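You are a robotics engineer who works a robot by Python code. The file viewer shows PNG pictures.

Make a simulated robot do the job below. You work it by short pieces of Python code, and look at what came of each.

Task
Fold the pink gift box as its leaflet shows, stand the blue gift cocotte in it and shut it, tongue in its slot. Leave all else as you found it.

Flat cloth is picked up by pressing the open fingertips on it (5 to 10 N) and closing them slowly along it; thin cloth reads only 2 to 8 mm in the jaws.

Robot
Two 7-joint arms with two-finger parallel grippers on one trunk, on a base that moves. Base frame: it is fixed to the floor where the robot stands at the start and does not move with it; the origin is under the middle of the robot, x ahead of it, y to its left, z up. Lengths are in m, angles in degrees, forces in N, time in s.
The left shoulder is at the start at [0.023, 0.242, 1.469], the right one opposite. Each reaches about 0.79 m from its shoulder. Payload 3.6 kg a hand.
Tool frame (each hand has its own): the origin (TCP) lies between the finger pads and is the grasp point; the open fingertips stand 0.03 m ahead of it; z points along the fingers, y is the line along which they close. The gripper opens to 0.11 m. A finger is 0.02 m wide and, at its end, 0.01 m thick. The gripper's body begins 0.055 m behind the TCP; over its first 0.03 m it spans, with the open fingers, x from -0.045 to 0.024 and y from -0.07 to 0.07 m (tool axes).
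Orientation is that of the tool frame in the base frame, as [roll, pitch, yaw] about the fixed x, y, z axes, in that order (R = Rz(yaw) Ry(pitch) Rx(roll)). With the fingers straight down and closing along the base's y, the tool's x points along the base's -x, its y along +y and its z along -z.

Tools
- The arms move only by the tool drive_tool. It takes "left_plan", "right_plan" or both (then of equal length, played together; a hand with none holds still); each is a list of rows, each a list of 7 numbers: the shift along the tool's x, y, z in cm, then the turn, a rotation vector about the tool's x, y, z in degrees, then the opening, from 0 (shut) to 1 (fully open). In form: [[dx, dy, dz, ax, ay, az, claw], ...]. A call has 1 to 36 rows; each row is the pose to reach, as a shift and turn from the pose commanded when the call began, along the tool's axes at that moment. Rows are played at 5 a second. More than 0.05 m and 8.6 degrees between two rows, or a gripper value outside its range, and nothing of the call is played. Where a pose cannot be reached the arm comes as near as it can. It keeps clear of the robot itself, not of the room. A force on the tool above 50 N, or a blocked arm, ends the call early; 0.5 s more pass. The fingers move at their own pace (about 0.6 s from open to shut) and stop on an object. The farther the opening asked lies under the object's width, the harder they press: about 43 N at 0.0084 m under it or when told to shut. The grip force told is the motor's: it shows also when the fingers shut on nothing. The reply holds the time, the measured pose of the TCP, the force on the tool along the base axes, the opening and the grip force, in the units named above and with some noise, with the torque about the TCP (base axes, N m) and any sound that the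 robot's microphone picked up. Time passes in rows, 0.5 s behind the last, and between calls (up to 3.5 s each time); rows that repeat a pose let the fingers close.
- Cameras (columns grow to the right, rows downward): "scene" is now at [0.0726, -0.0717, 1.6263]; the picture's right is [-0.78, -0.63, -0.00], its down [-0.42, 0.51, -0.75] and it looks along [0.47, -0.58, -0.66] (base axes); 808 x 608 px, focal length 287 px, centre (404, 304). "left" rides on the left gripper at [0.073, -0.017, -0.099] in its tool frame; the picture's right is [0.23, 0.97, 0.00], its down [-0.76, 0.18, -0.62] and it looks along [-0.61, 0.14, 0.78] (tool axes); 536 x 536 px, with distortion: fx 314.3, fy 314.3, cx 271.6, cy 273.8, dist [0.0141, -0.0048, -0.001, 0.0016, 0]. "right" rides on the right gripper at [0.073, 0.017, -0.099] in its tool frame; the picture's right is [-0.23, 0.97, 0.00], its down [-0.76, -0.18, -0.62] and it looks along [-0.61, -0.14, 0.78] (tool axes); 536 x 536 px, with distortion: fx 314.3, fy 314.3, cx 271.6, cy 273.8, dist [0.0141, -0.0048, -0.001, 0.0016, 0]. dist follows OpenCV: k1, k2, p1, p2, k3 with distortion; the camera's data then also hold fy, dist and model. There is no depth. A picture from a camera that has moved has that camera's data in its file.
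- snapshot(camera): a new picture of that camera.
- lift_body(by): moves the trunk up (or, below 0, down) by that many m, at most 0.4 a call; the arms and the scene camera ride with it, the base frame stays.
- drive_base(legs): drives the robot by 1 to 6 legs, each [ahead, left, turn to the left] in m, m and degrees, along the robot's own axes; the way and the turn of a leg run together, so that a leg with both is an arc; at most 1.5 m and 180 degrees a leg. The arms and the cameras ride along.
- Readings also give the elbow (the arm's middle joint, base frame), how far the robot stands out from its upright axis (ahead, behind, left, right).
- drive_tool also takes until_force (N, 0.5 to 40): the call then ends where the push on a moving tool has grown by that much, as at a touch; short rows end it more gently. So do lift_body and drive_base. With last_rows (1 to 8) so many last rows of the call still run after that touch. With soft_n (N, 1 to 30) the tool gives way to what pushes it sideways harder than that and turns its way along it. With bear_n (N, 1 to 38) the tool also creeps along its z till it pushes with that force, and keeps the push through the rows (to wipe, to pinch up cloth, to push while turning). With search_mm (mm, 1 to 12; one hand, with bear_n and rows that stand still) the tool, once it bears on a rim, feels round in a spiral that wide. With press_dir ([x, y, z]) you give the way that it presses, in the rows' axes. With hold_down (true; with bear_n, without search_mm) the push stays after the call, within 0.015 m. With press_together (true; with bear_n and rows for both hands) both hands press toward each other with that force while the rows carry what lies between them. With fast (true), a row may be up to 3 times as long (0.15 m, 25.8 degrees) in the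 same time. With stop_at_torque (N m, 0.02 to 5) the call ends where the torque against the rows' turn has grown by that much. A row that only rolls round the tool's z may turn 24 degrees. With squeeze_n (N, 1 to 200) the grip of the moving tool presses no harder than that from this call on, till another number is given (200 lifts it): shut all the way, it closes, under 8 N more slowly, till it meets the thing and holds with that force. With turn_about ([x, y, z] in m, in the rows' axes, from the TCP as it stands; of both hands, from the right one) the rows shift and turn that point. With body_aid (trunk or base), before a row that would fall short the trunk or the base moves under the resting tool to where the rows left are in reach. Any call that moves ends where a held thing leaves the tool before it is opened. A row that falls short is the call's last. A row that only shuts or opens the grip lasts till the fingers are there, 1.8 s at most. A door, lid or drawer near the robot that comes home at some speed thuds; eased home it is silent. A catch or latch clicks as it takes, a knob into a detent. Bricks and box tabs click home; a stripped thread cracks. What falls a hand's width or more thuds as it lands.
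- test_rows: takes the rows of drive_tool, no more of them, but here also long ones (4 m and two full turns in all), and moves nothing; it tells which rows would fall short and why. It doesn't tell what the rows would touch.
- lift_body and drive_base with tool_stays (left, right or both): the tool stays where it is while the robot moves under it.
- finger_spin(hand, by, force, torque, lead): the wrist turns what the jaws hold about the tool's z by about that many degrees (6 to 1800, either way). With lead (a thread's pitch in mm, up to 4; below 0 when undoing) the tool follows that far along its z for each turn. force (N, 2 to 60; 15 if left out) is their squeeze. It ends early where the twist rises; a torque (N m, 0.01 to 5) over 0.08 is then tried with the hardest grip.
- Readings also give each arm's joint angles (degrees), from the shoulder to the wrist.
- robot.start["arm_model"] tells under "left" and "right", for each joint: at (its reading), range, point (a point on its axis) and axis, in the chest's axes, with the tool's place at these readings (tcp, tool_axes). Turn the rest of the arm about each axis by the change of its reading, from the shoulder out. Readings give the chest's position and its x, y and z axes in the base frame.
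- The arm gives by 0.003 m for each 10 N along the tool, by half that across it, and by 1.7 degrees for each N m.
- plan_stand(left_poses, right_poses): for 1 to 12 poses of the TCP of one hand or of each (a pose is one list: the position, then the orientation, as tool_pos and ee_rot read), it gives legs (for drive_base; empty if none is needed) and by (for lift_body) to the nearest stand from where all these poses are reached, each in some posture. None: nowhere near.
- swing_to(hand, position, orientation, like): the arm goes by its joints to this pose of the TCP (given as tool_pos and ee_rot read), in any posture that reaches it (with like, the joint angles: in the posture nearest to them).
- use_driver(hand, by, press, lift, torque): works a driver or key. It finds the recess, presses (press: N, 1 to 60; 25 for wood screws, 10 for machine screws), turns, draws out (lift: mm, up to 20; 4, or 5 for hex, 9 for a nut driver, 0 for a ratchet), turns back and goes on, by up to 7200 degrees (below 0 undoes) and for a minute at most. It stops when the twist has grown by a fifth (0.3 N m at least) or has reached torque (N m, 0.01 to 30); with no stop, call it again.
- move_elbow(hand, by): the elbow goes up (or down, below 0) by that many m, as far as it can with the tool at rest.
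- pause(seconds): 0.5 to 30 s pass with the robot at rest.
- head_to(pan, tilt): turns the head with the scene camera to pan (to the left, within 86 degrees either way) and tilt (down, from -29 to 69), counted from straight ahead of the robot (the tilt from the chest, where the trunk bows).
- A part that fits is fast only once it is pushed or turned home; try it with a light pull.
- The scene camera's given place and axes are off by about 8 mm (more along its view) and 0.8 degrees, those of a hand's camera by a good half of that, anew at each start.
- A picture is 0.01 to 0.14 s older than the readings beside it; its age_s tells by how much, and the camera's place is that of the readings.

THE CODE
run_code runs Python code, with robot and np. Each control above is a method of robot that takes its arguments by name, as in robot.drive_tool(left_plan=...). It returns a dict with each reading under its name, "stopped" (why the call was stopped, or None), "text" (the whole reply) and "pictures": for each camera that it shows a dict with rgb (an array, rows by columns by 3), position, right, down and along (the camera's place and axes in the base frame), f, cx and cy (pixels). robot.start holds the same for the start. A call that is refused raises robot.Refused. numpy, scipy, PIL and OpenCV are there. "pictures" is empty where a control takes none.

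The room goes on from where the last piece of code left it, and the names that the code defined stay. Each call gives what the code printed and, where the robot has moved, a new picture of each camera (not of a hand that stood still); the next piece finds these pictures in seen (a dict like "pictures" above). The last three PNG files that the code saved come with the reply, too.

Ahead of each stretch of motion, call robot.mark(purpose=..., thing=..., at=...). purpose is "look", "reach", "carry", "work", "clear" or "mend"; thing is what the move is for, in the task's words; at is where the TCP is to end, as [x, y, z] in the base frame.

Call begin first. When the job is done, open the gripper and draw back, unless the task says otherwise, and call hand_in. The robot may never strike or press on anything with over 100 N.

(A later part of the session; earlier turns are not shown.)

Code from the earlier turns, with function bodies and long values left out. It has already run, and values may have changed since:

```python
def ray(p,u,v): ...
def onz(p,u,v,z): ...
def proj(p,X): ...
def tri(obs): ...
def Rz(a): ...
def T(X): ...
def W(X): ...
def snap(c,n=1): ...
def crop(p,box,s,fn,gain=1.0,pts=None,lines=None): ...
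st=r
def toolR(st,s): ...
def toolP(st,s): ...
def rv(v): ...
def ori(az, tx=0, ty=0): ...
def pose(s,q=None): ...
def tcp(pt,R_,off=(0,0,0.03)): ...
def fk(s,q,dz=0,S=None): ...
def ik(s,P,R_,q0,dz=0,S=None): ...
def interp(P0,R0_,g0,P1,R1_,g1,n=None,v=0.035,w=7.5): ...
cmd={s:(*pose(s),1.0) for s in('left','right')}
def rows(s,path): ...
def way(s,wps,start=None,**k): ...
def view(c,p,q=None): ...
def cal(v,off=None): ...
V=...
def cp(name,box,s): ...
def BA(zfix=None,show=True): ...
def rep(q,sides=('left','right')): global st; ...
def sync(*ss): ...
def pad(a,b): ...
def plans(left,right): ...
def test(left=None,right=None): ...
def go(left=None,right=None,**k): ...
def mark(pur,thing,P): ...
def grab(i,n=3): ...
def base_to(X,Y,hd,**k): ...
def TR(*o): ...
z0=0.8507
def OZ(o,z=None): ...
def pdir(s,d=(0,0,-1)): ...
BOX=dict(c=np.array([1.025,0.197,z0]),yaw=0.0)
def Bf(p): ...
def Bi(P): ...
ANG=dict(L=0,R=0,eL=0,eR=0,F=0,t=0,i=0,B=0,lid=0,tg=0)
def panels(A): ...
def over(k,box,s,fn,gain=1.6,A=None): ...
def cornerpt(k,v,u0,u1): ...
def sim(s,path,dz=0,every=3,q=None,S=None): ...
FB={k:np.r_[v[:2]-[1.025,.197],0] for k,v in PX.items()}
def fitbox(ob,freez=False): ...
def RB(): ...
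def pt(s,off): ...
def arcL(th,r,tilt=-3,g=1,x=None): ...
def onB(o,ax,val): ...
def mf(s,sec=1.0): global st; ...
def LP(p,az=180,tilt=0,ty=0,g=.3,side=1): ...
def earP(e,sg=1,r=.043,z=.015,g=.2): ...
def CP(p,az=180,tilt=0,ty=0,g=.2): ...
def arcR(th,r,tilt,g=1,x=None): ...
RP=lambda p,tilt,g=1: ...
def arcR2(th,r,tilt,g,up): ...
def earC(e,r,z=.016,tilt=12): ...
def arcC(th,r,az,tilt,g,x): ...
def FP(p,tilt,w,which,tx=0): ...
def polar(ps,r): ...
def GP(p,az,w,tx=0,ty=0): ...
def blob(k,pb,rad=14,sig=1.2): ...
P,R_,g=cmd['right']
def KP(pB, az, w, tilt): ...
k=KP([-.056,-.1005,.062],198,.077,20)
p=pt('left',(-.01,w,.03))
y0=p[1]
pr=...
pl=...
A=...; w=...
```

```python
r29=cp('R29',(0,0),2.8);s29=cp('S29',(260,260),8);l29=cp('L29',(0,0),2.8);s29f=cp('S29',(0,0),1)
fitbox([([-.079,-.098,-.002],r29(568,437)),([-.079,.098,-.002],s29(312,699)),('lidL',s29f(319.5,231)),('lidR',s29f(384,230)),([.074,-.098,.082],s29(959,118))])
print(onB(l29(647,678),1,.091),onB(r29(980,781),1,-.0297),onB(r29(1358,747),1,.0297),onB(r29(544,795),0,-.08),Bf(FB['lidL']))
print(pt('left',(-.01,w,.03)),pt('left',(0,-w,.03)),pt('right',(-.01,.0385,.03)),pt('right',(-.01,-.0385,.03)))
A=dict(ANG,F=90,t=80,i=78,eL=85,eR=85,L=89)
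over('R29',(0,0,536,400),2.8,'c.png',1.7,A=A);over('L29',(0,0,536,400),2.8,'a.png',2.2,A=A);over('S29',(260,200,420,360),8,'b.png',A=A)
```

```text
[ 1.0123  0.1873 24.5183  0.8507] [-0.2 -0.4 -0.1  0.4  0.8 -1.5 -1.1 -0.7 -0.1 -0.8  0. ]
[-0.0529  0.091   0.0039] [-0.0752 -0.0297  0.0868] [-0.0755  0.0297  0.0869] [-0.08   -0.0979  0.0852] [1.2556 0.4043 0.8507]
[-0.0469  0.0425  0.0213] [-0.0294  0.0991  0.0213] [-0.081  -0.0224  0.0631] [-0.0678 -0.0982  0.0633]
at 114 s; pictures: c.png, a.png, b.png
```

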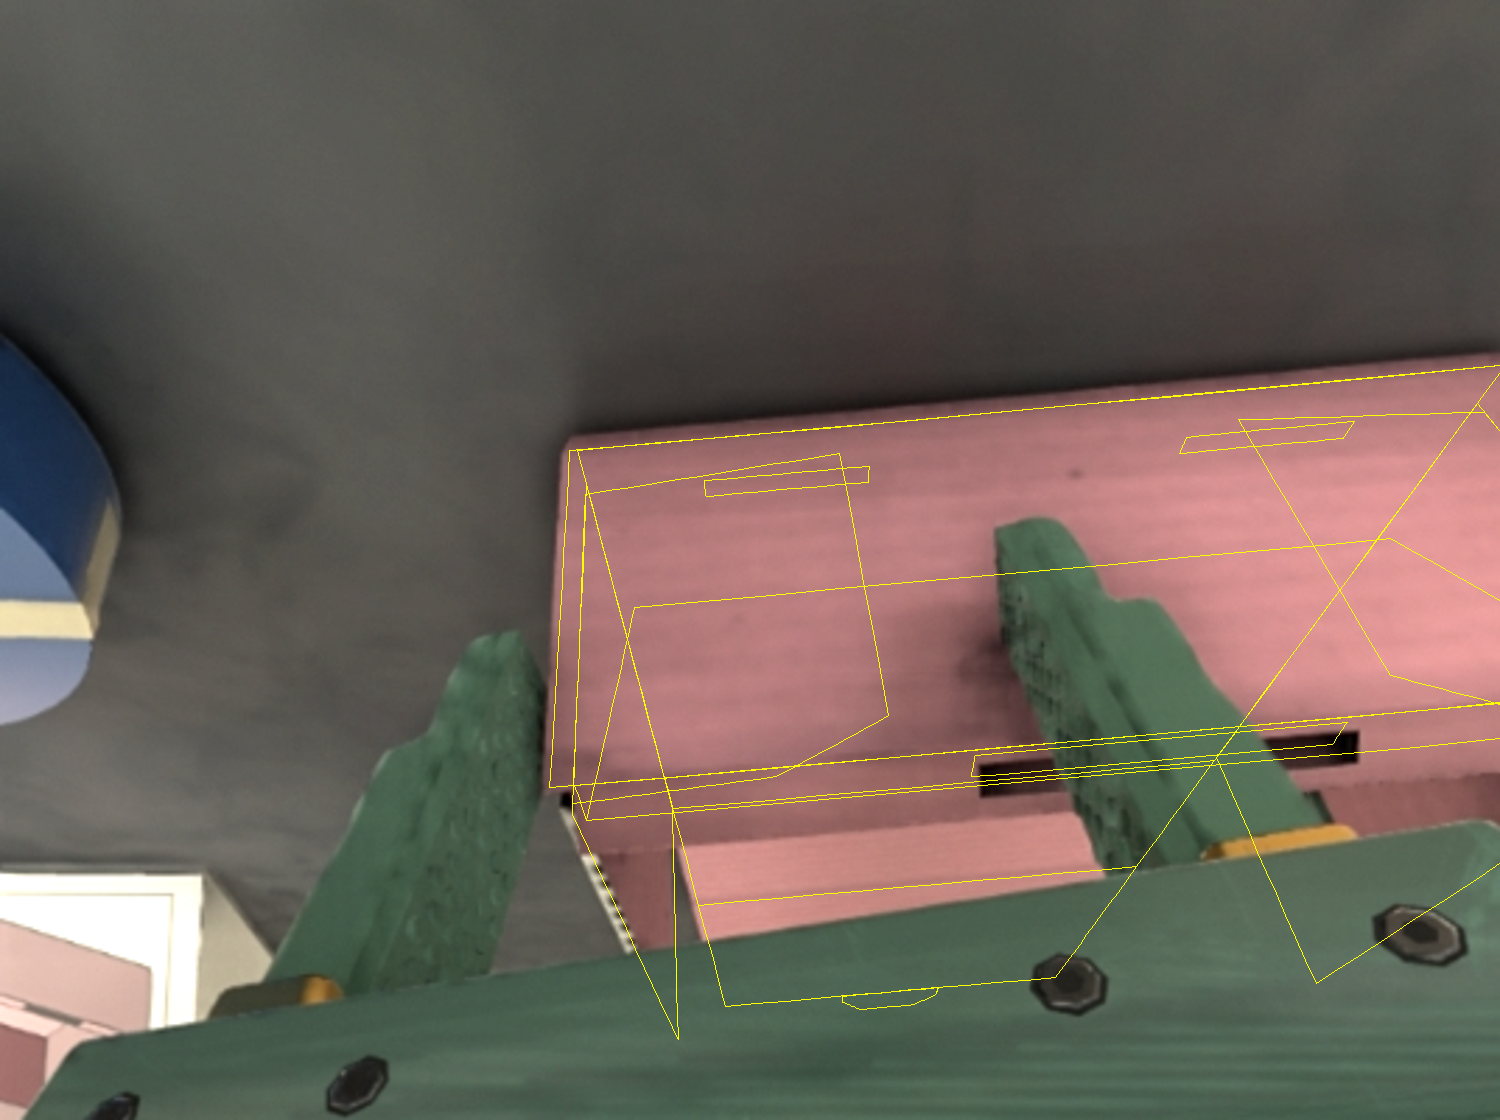

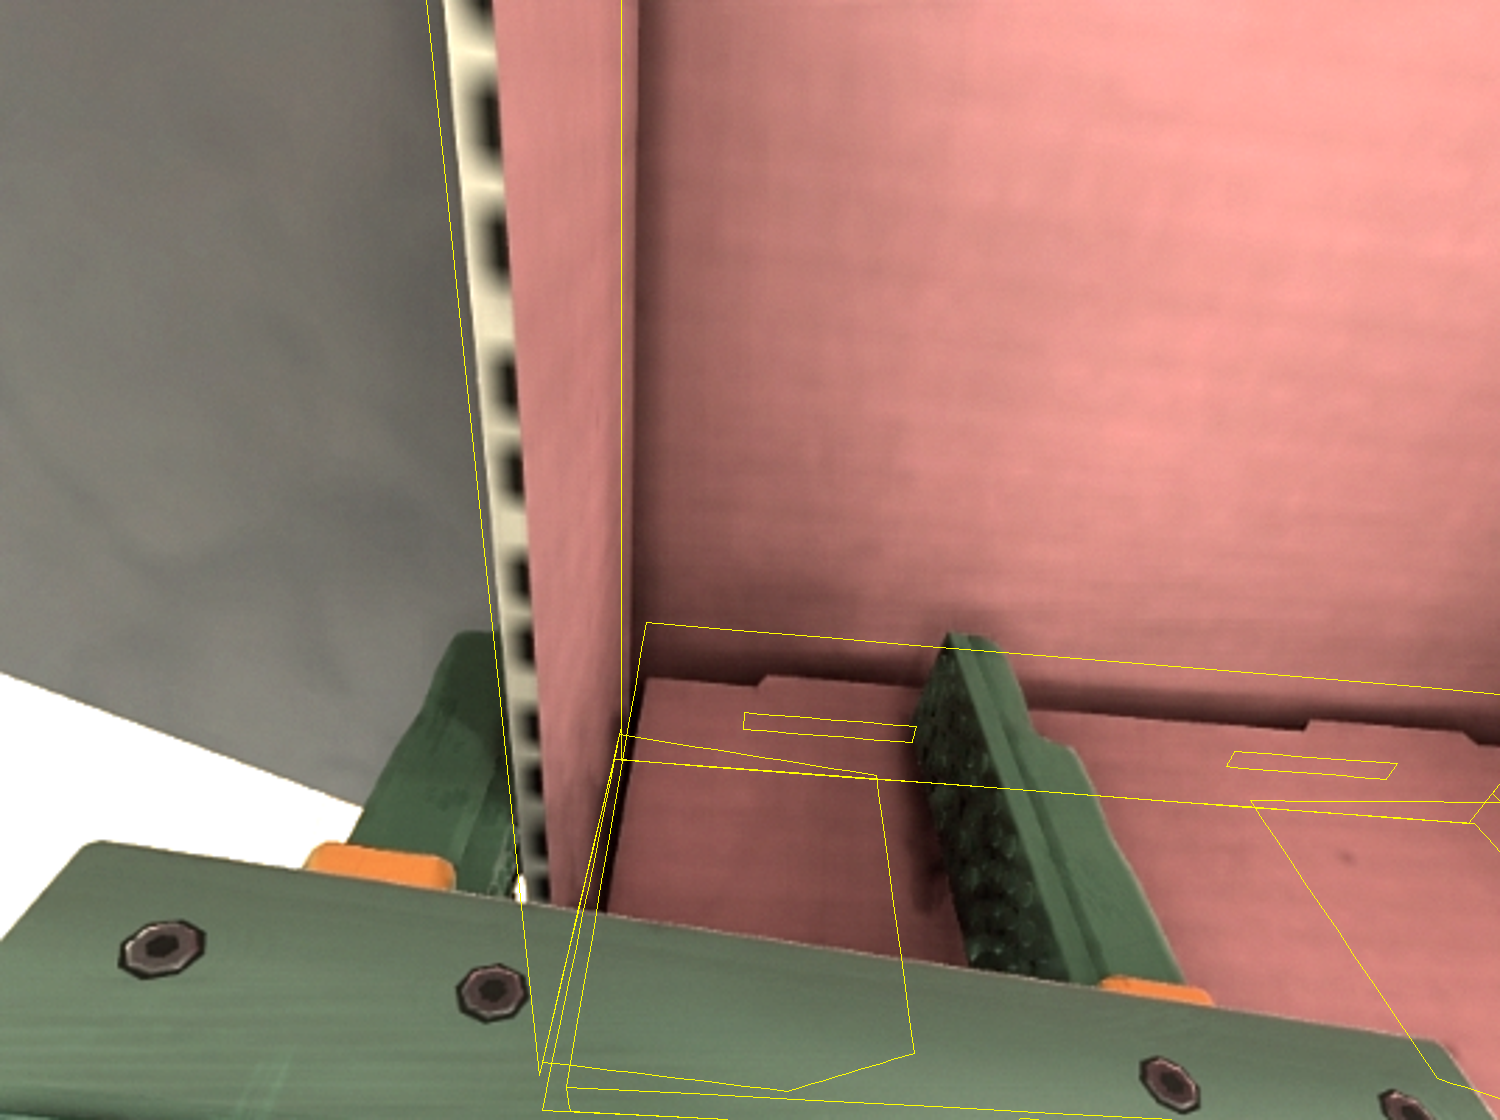

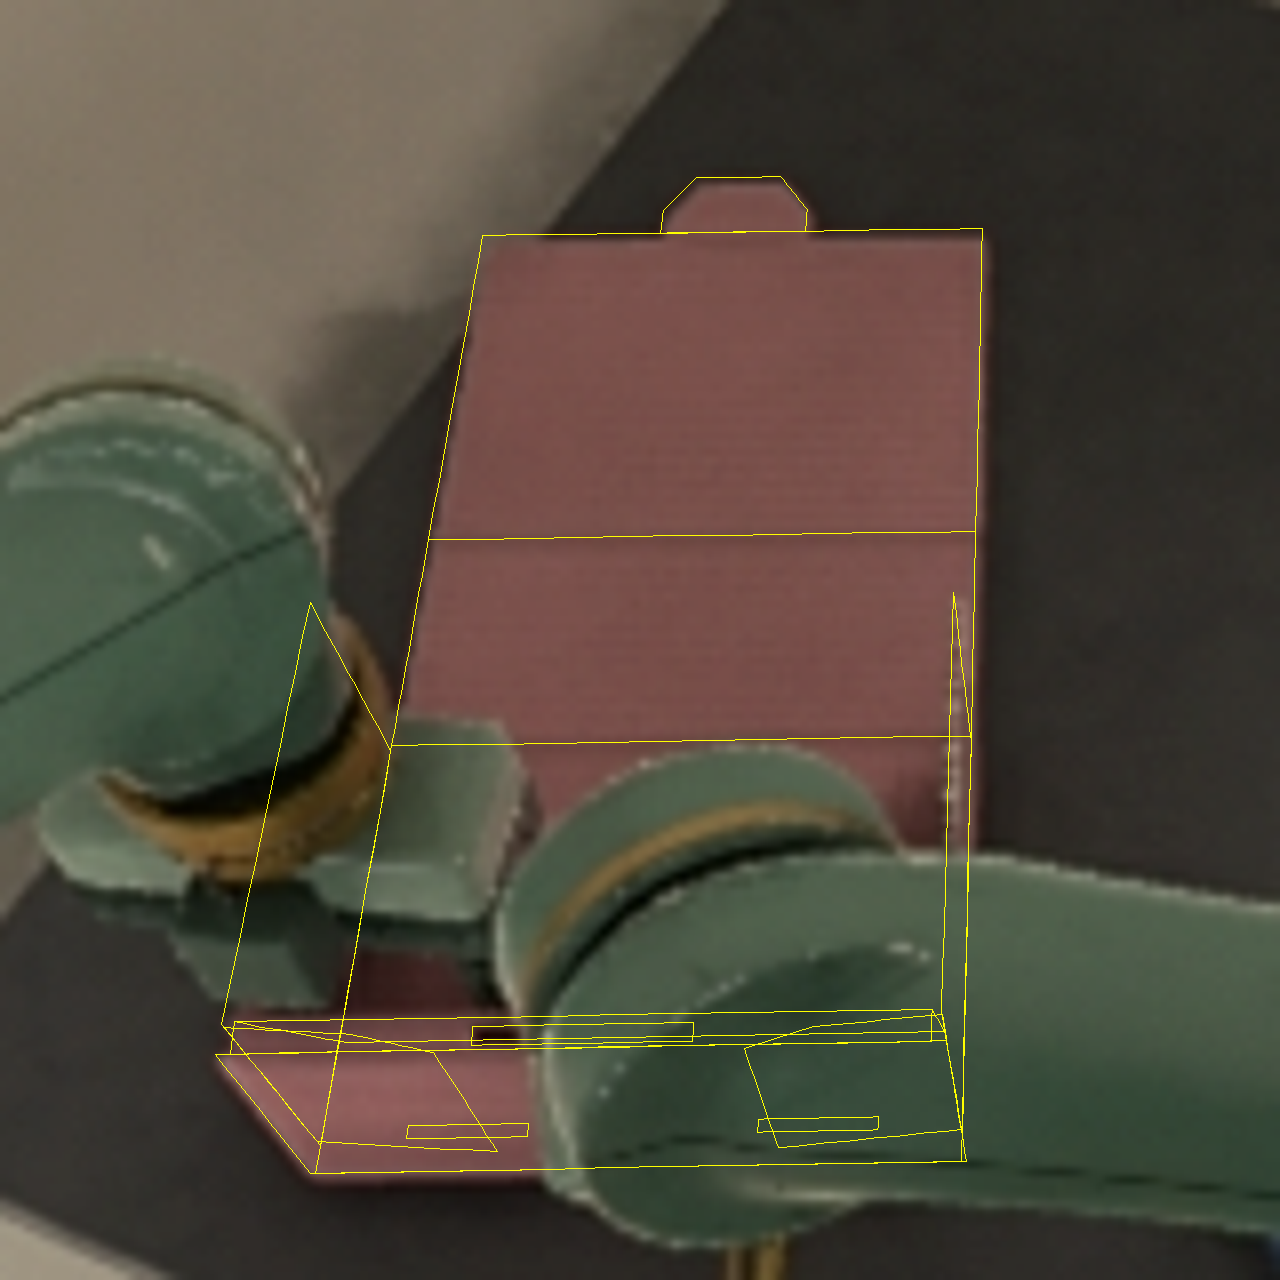

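```python
for uv,y in(((770,675),.0674),((1310,719),-.037),((1462,732),-.0674)): print(onB(l29(*uv),1,y),onB(l29(*uv),2,.002))
print(onB(l29(638,20),2,0),onB(l29(636,500),2,0),onB(l29(497,50),2,.082),onB(l29(548,880),2,.082))
crop(V['L29'],(200,200,420,350),7,'a.png',3)
```

```text
[-0.0462  0.0674  0.0097] [-0.0511  0.0668  0.002 ]
[-0.045  -0.037   0.0116] [-0.0512 -0.045   0.002 ]
[-0.0451 -0.0674  0.0119] [-0.0514 -0.0778  0.002 ]
[0.0455 0.0943 0.    ] [-0.0186  0.0939  0.    ] [0.0421 0.094  0.082 ] [-0.0293  0.0947  0.082 ]
at 114 s; pictures: a.png
```

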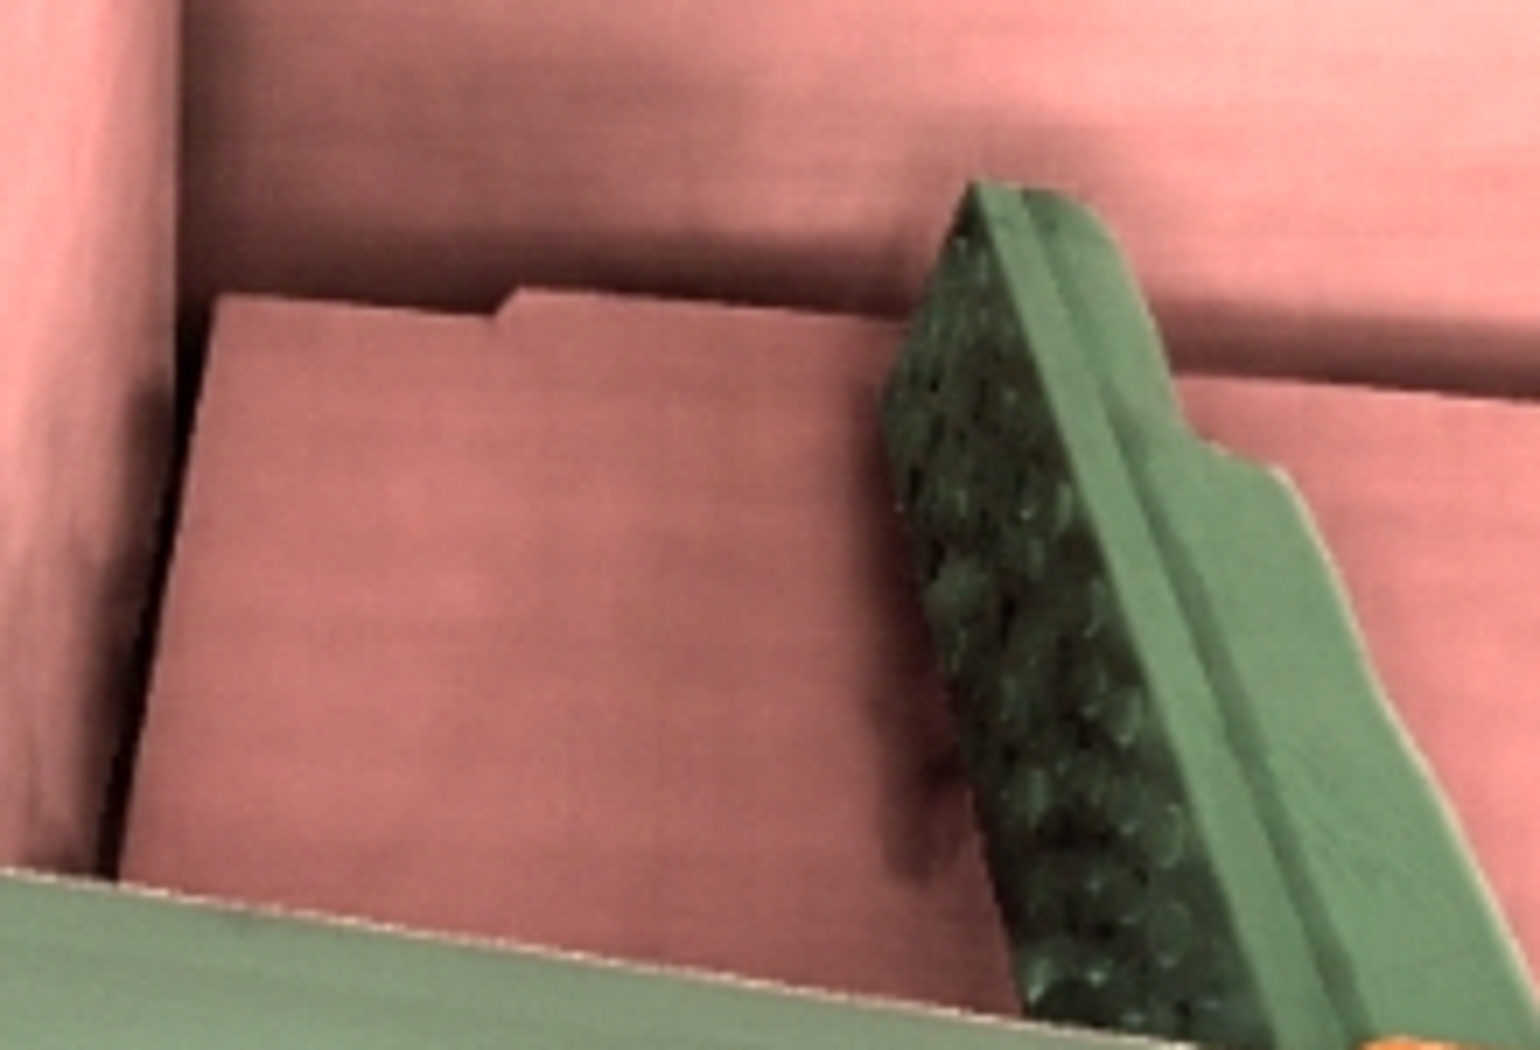

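```python
BOX['c']=Bf([0,-.0015,0])
P,R_,g=cmd['left'];p=Bi(P+R_@[-.01,.029,.03]);print(p)
pl=[GP([x,y,z],az,.058) for x,y,z,az in ((-.050,.044,.018,-6),(-.054,.043,.015,-4),(-.058,.042,.012,-2),(-.062,.042,.009,0),(-.065,.042,.007,0),(-.068,.042,.005,0))]
mark('work','pink gift box, inner wall',pl[-1][0]);go(pl,until_force=14);grab(30)
A=dict(ANG,F=90,t=90,i=90,eL=85,eR=85,L=90)
print(pt('left',(-.01,w,.03)),pt('left',(0,-w,.03)),pt('right',(-.01,.0385,.03)),pt('right',(-.01,-.0385,.03)))
over('R30',(0,0,536,400),2.8,'c.png',1.7,A=A);over('L30',(0,0,536,400),2.8,'a.png',2.2,A=A)
```

```text
[-0.0461  0.0459  0.02  ]
t 115.7 stopped: None
left tip [0.9322 0.226  0.8578] dcmd [ 1.6 -0.6  2.1] F [3.2 1.6 4.6] M [-0.11  0.04  0.14] open 0.0584 0.8 elb [0.658 0.294 1.142] q [39.8, 29.0, -65.6, 84.7, 75.9, -97.0, -107.6]
right tip [0.9616 0.0961 0.9105] dcmd [-3.2  0.2  1.2] F [-1.6 -1.3  0.6] M [-0.06  0.07  0.08] open 0.0768 0.6 elb [ 0.972 -0.229  1.112] q [37.0, 4.6, -75.5, 92.0, 51.6, -109.8, 107.6]
  > left joints allow a turn about the tool's z of: [60.0, -310.0]
  > stops so far: 1
[-0.0667  0.0407  0.007 ] [-0.0569  0.0991  0.0072] [-0.0815 -0.0209  0.0633] [-0.0681 -0.0968  0.0631]
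at 116 s; pictures: scene, left, c.png, a.png
```

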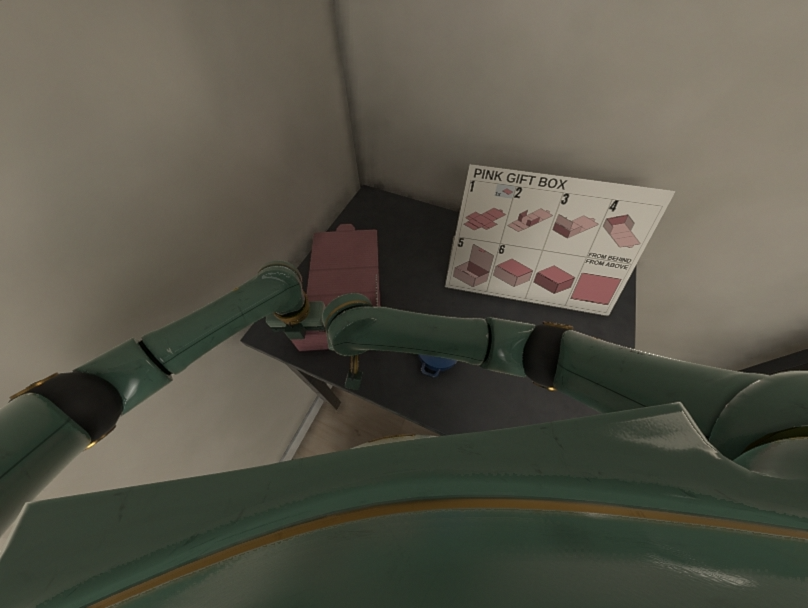

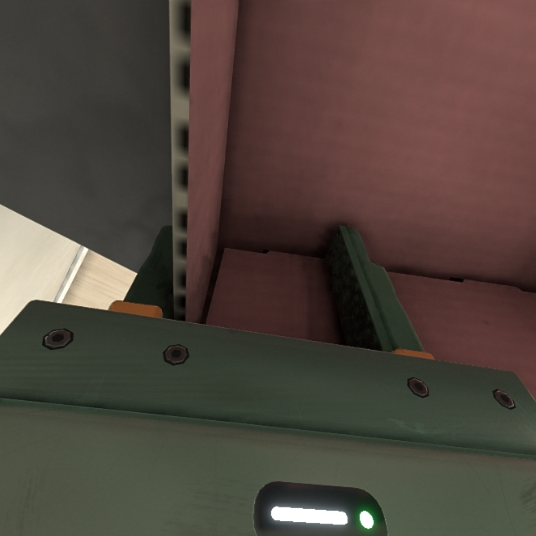

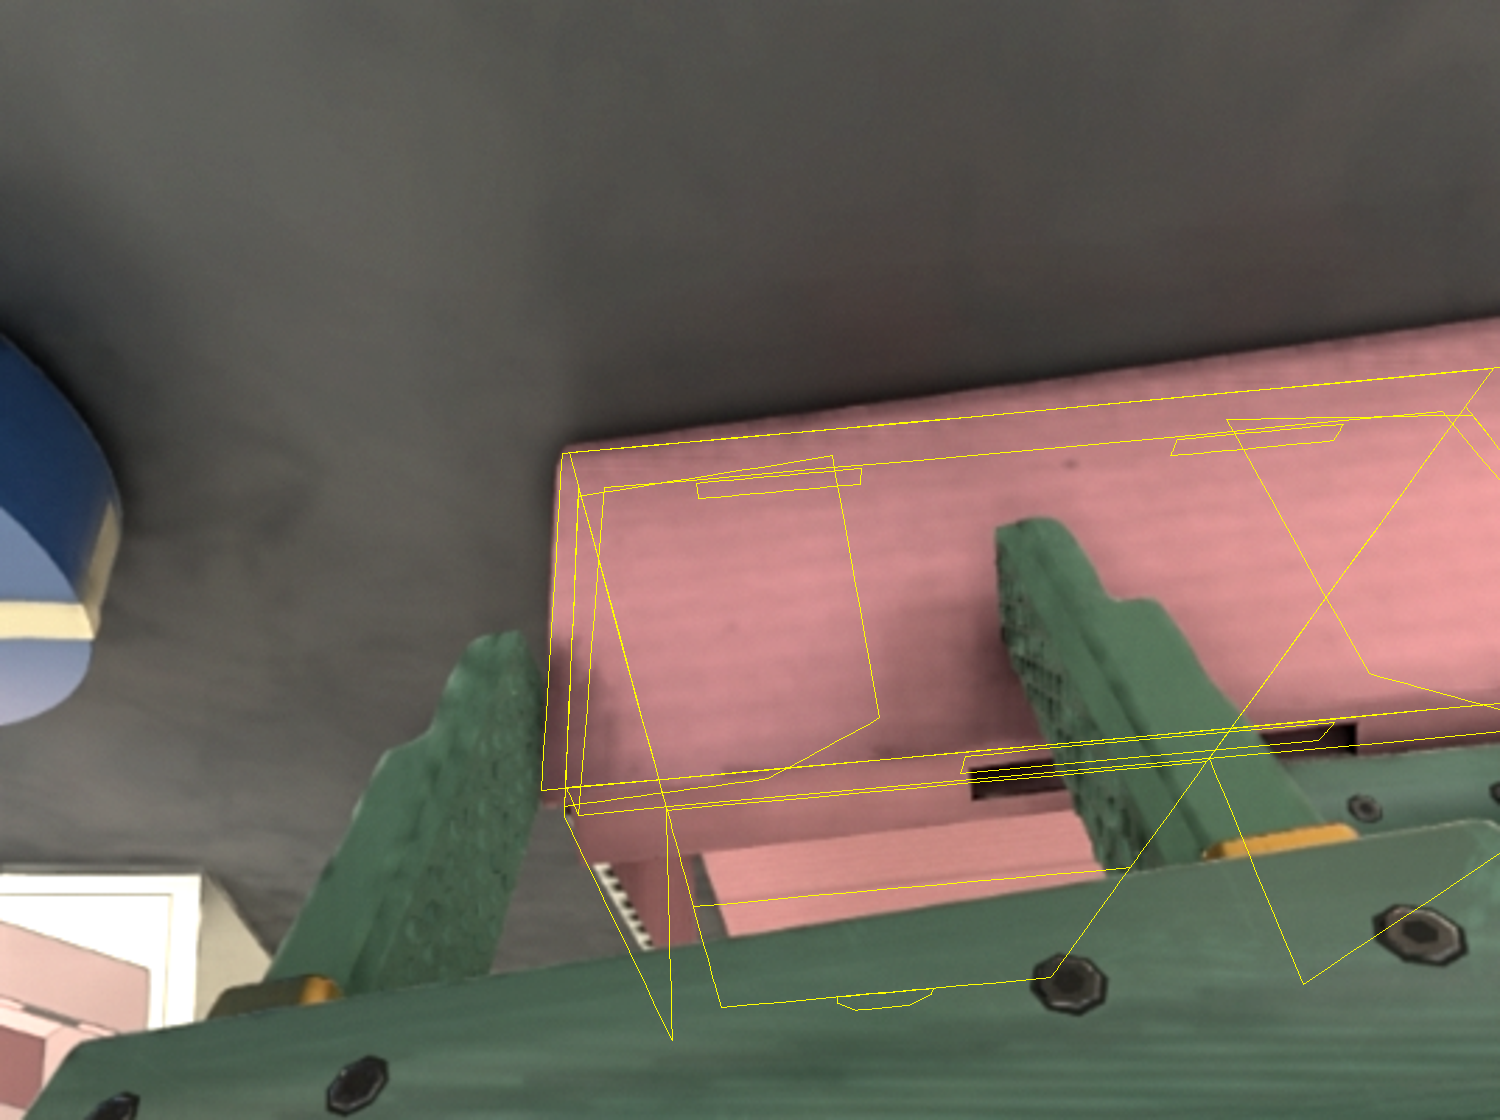

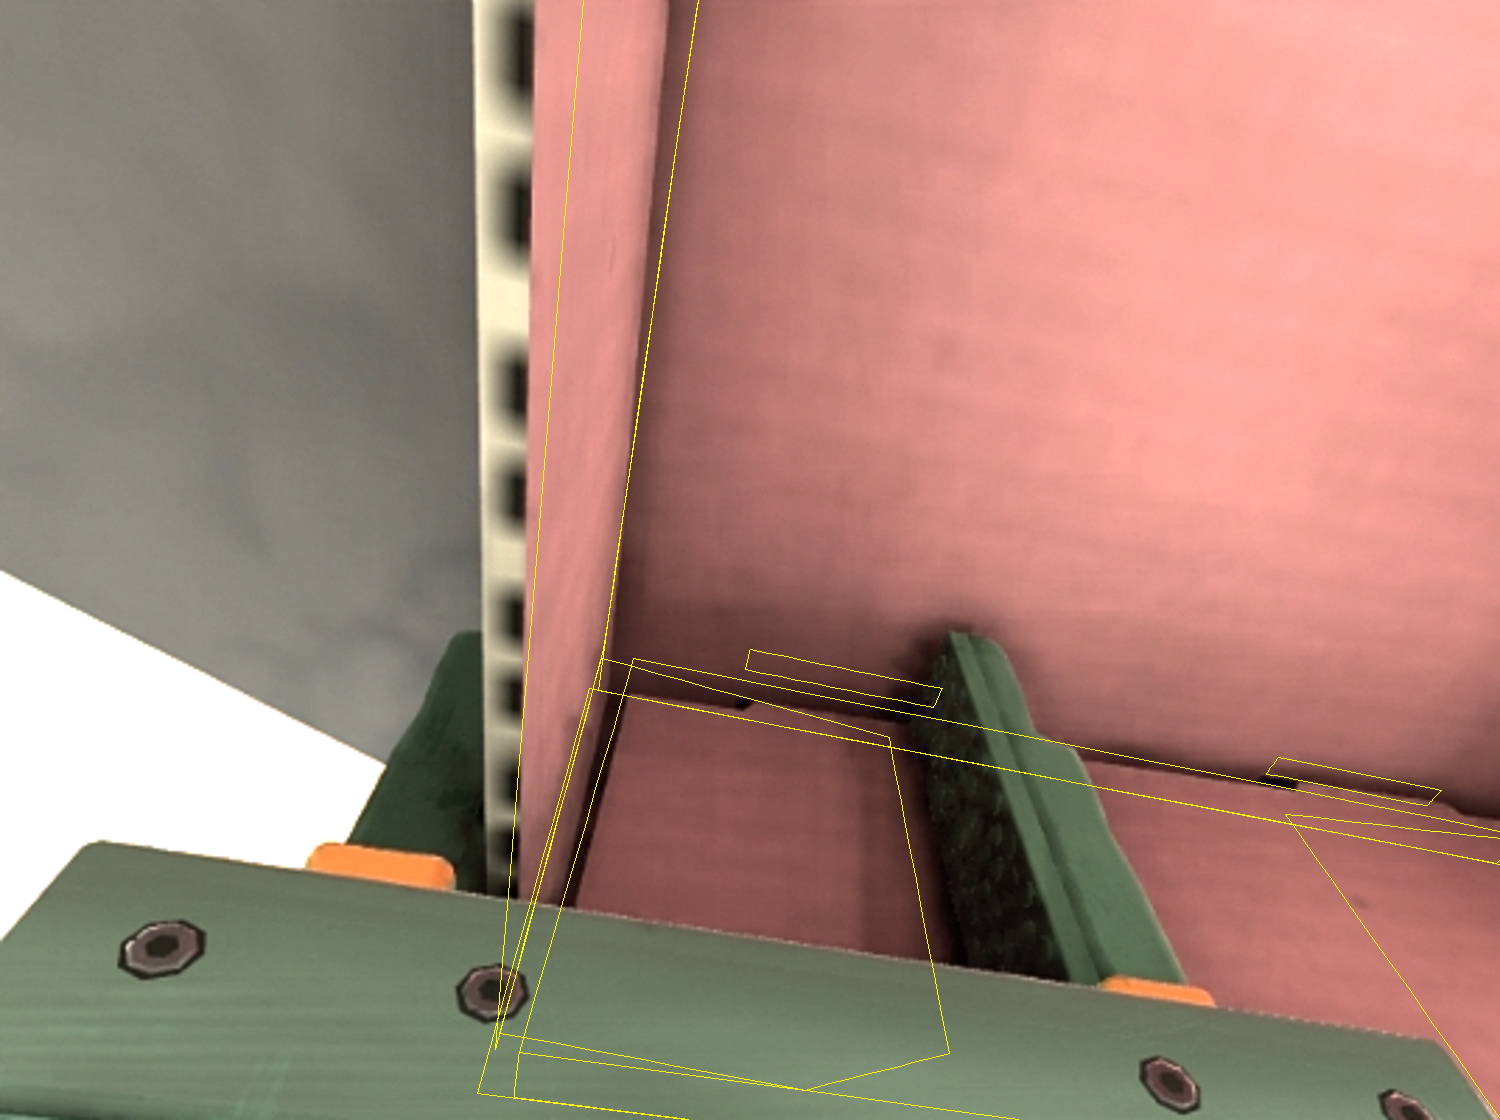

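```python
V['L30']=view('left',snap('left',8))
crop(V['L30'],(200,220,536,330),4.8,'a.png',3.2)
crop(V['R30'],(330,230,536,330),7,'b.png',2)
crop(V['S30'],(260,200,420,360),8,'c.png',1.6)
```

```text
at 116 s; pictures: a.png, b.png, c.png
```

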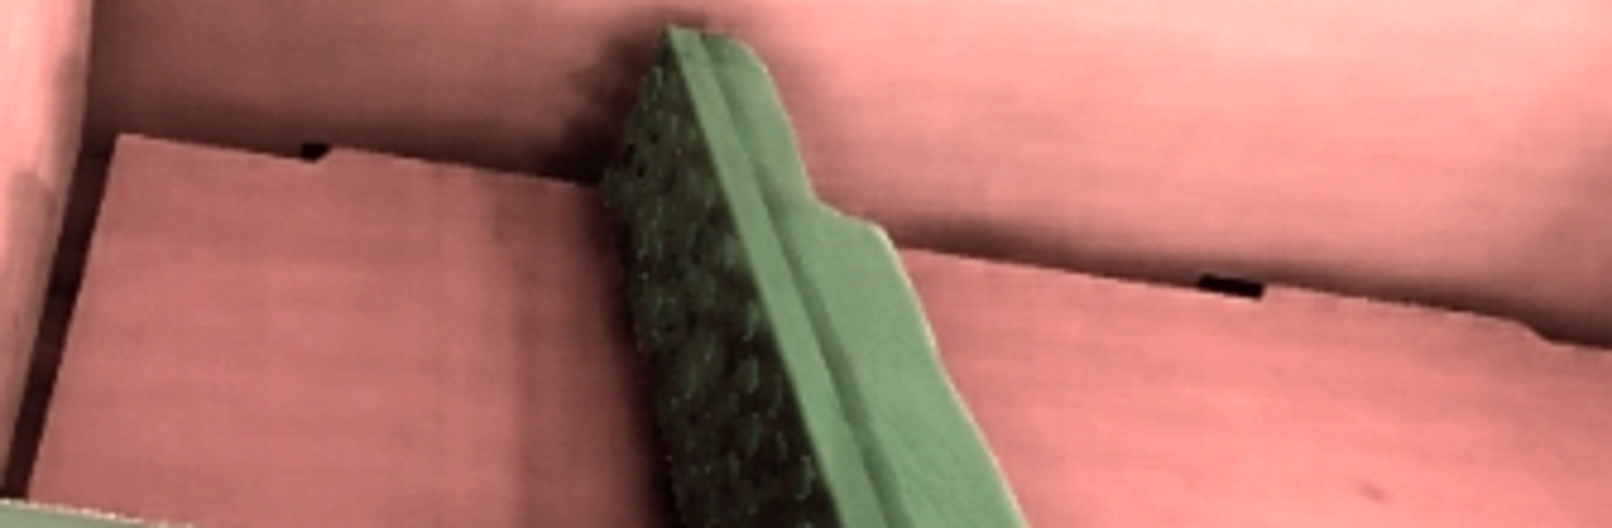

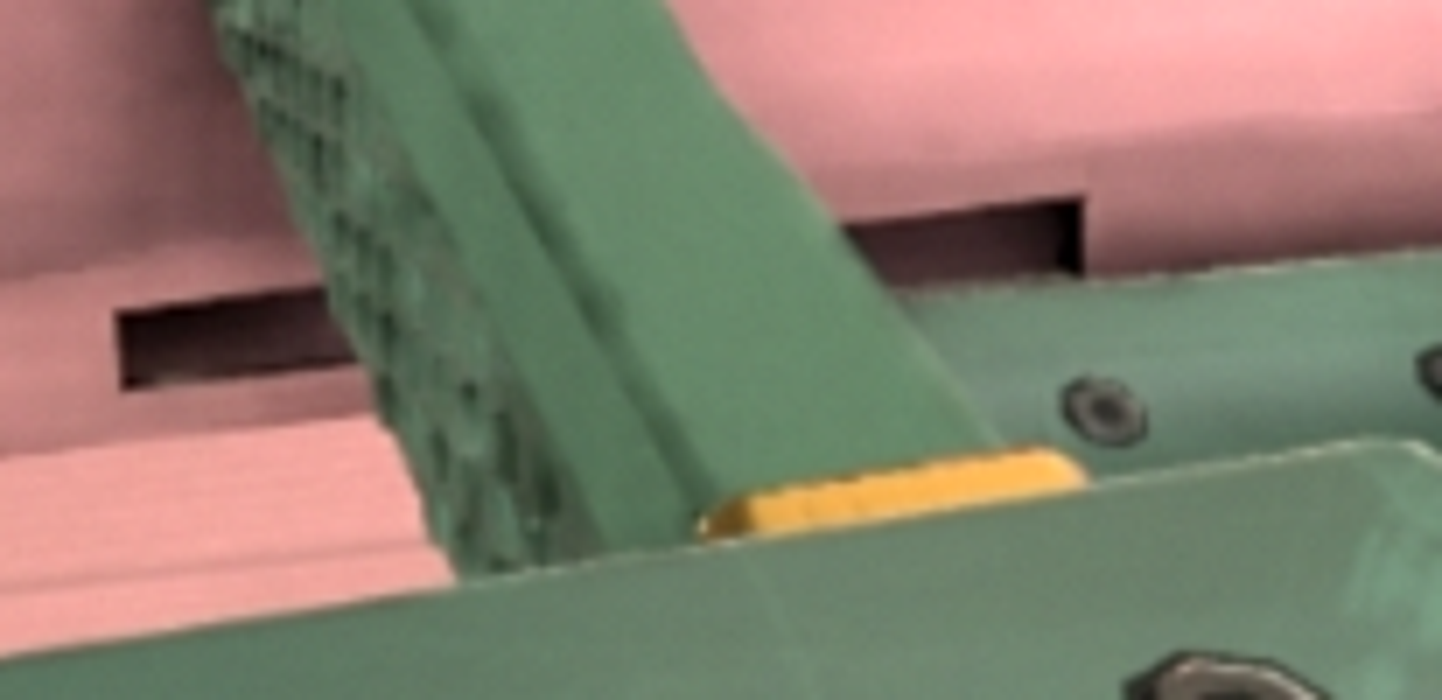

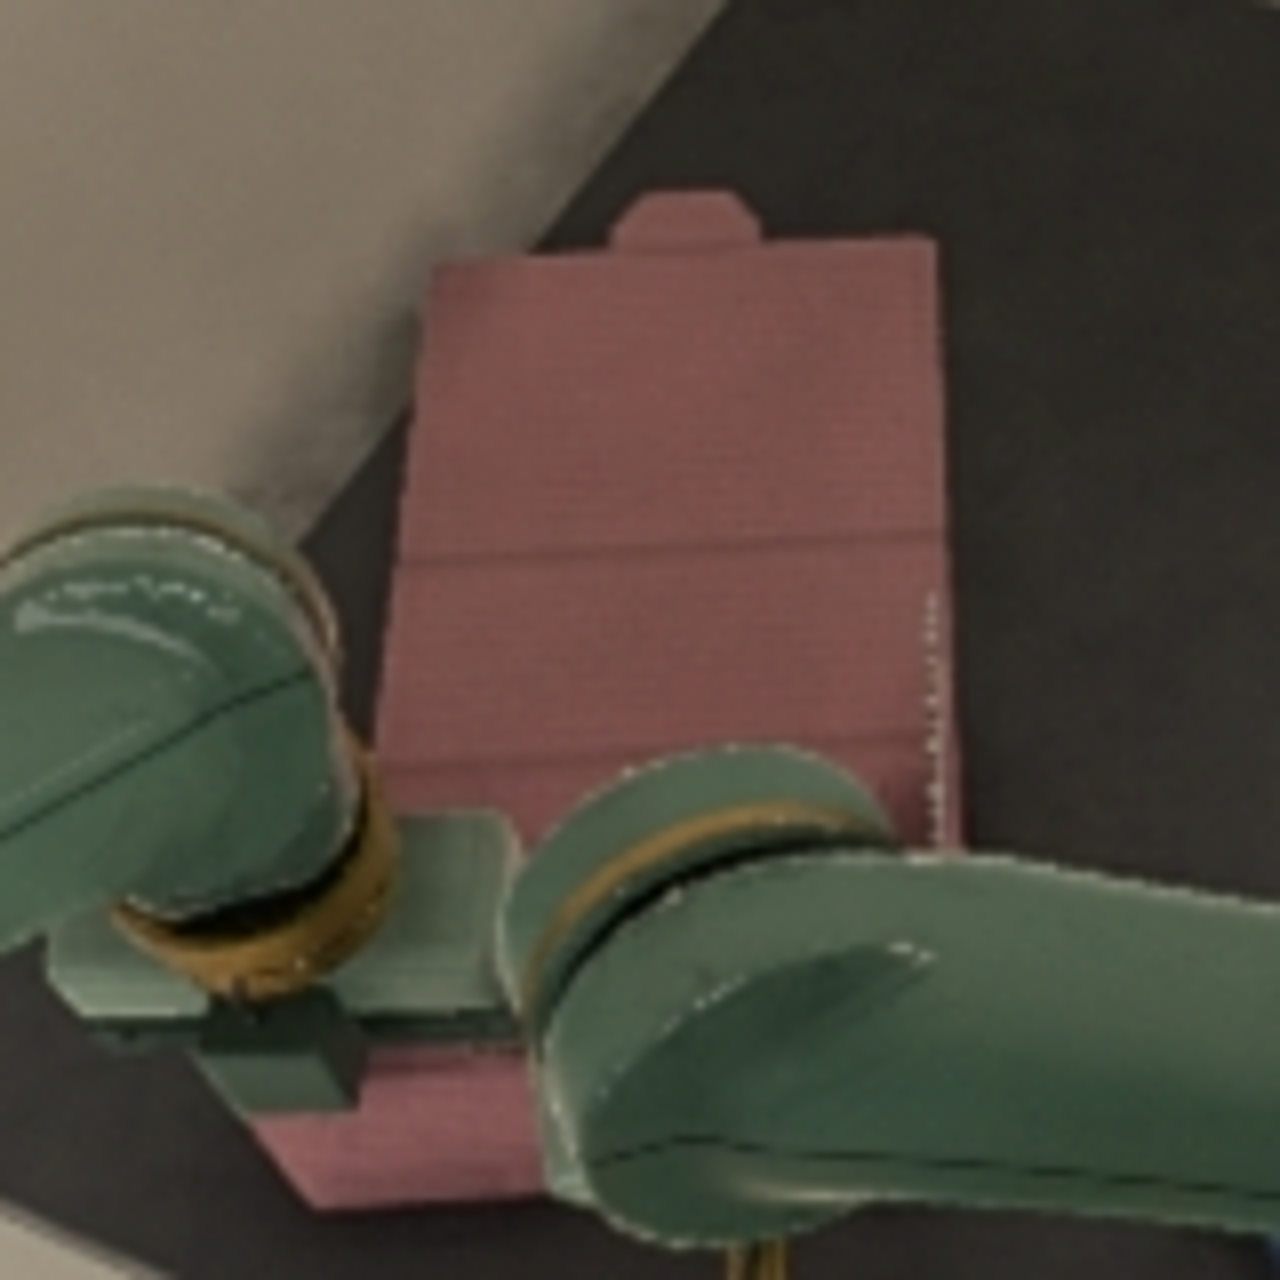

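```python
s30=cp('S30',(260,200),8);r30=cp('R30',(0,0),2.8);l30=cp('L30',(200,220),4.8)
fitbox([([-.079,-.098,-.002],r30(566,446)),([-.079,.098,-.002],s30(315,1210)),('lidL',s30(431,264)),('lidR',s30(936,236)),([-.062,.071,.001],l30(305,144)),([-.062,-.0347,.001],l30(1203,273))])
print(pt('left',(-.01,w,.03)),Bf(FB['lidL']))
P,R_,g=cmd['left']
pl=[(P+RB()@[dx,0,dz],R_,g) for dx,dz in ((-.001,-.002),(-.002,-.004),(-.003,-.005),(-.003,-.005),(-.003,-.005),(-.003,-.005))]
mark('work','pink gift box, inner wall',pl[-1][0]);go(pl,bear_n=20,hold_down=True);grab(31)
print(pt('left',(-.01,w,.03)))
crop(V['L31'],(200,220,536,330),4.8,'a.png',3.2)
crop(V['R31'],(330,230,536,330),7,'b.png',2)
```

```text
[ 1.0058  0.1879 28.0266  0.8507] [-1.8 -2.1 -0.7  1.1 -1.4 -0.5 -1.4  0.  -1.6 -1.3  1.4 -1.   0. ]
[-0.0587  0.0396  0.007 ] [1.2354 0.4194 0.8507]
t 117.1 stopped: None
left tip [0.93   0.2249 0.8537] dcmd [2.2 0.1 3. ] F [ 3.5  4.4 18.8] M [-0.33  0.5   0.2 ] open 0.0585 0.5 elb [0.66  0.292 1.144] q [39.6, 28.5, -65.6, 83.3, 76.1, -96.6, -108.4]
right tip [0.9611 0.0962 0.9099] dcmd [-3.6  0.4  0.6] F [-3.5 -4.  -1. ] M [-0.05  0.13  0.22] open 0.0768 0.5 elb [ 0.972 -0.226  1.11 ] q [37.0, 4.6, -75.5, 92.1, 51.8, -109.9, 107.5]
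  > left_mean force: [6.94, -1.26, 17.94]
  > left_still pressing with: 20
  > right_mean force: [-5.13, 1.13, 0.29]
  > left joints allow a turn about the tool's z of: [60.0, -310.0]
  > stops so far: 1
[-0.0611  0.0397  0.0032]
at 117 s; pictures: scene, left, a.png, b.png
```

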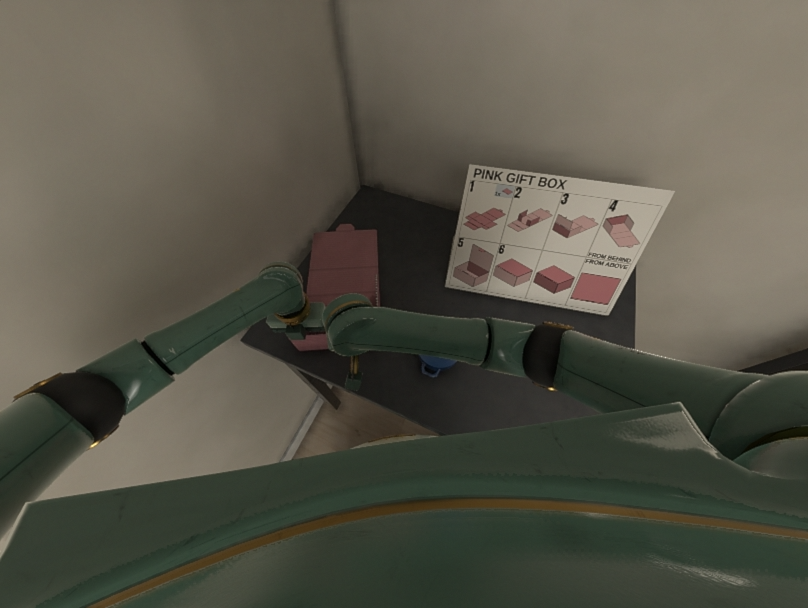

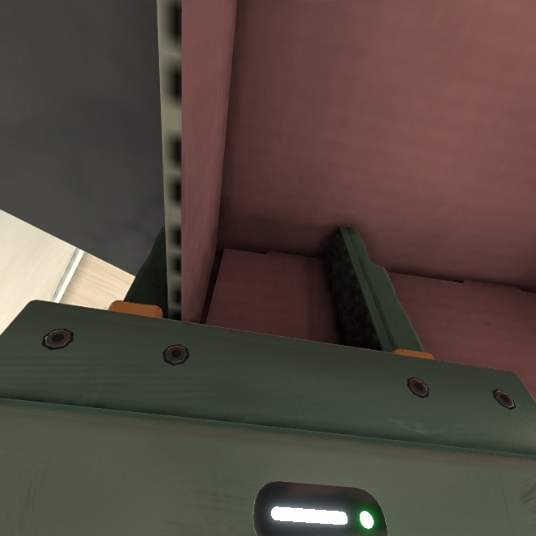

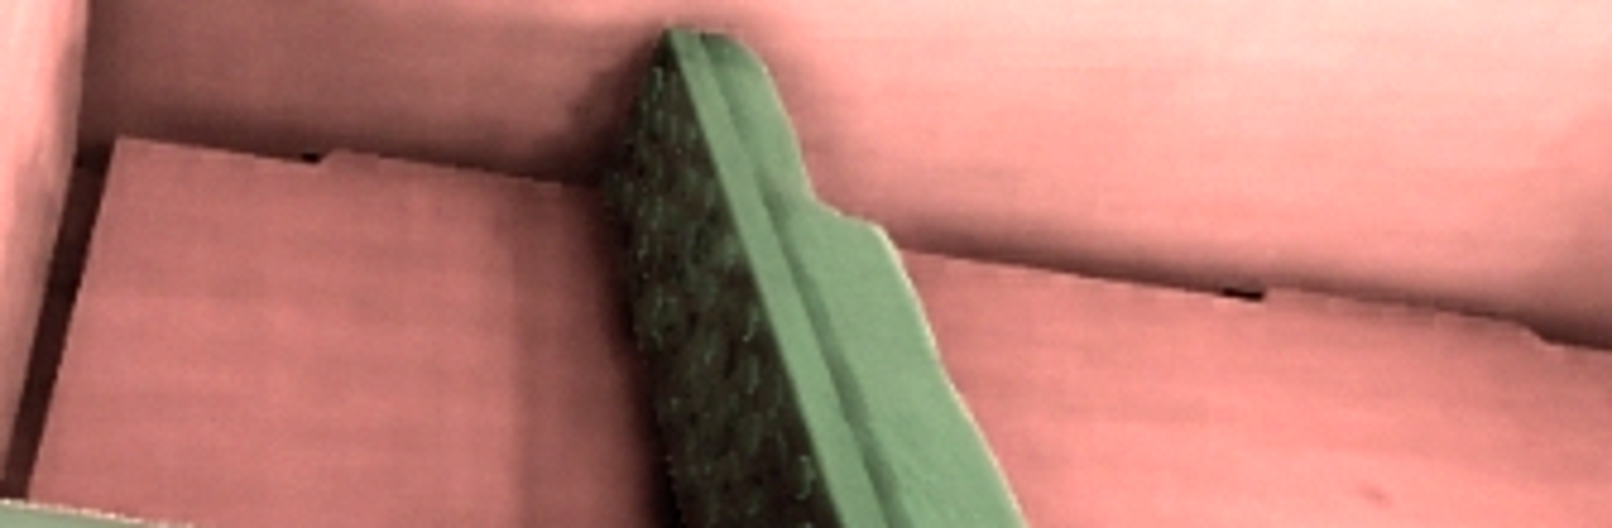

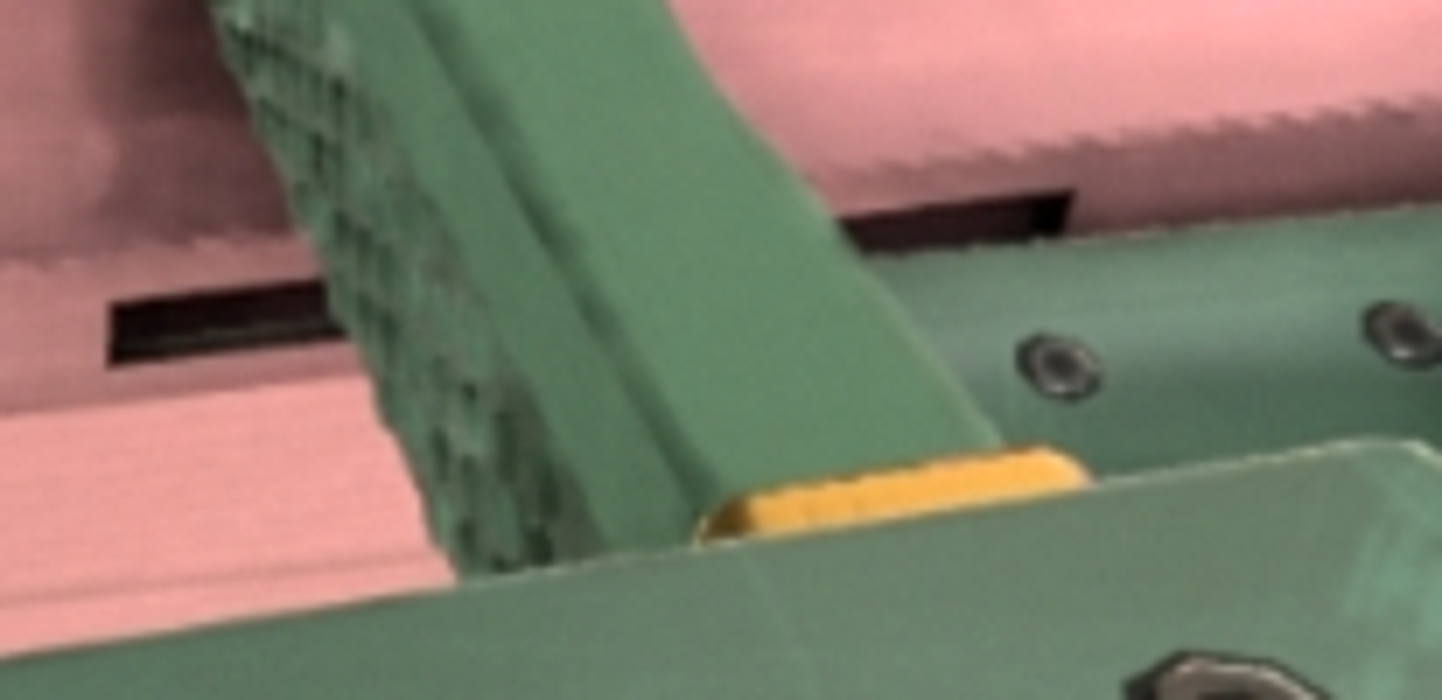

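```python
P,R_,g=cmd['left']
pl=[(P+RB()@[dx,0,dz],R_,g) for dx,dz in ((-.001,.003),(-.002,.004),(-.003,.004),(-.004,.004),(-.005,.004),(-.005,.004),(-.005,.004))]
mark('work','pink gift box, inner wall',pl[-1][0]);go(pl,bear_n=9,hold_down=True);grab(32)
print(pt('left',(-.01,w,.03)))
crop(V['L32'],(200,220,536,330),4.8,'a.png',3.2)
crop(V['R32'],(330,230,536,330),7,'b.png',2)
```

```text
t 118.7 stopped: None
left tip [0.9267 0.2236 0.8535] dcmd [ 0.9  1.  -4.2] F [ 7.9  6.7 10.1] M [-0.31  0.26  0.23] open 0.0585 1.2 elb [0.657 0.295 1.14 ] q [39.1, 29.3, -65.8, 85.1, 75.7, -96.6, -107.2]
right tip [0.9612 0.0962 0.9097] dcmd [-3.4  0.4  0.5] F [-4.9 -5.8  0.4] M [-0.12  0.12  0.28] open 0.0769 1.1 elb [ 0.971 -0.226  1.11 ] q [36.9, 4.6, -75.5, 92.2, 51.9, -110.0, 107.4]
  > left_mean force: [9.74, -1.78, 9.15]
  > left_still pressing with: 9
  > right_mean force: [-7.2, 0.81, -0.25]
  > left joints allow a turn about the tool's z of: [60.0, -310.0]
  > stops so far: 1
[-0.0645  0.0401  0.003 ]
at 119 s; pictures: scene, left, a.png, b.png
```

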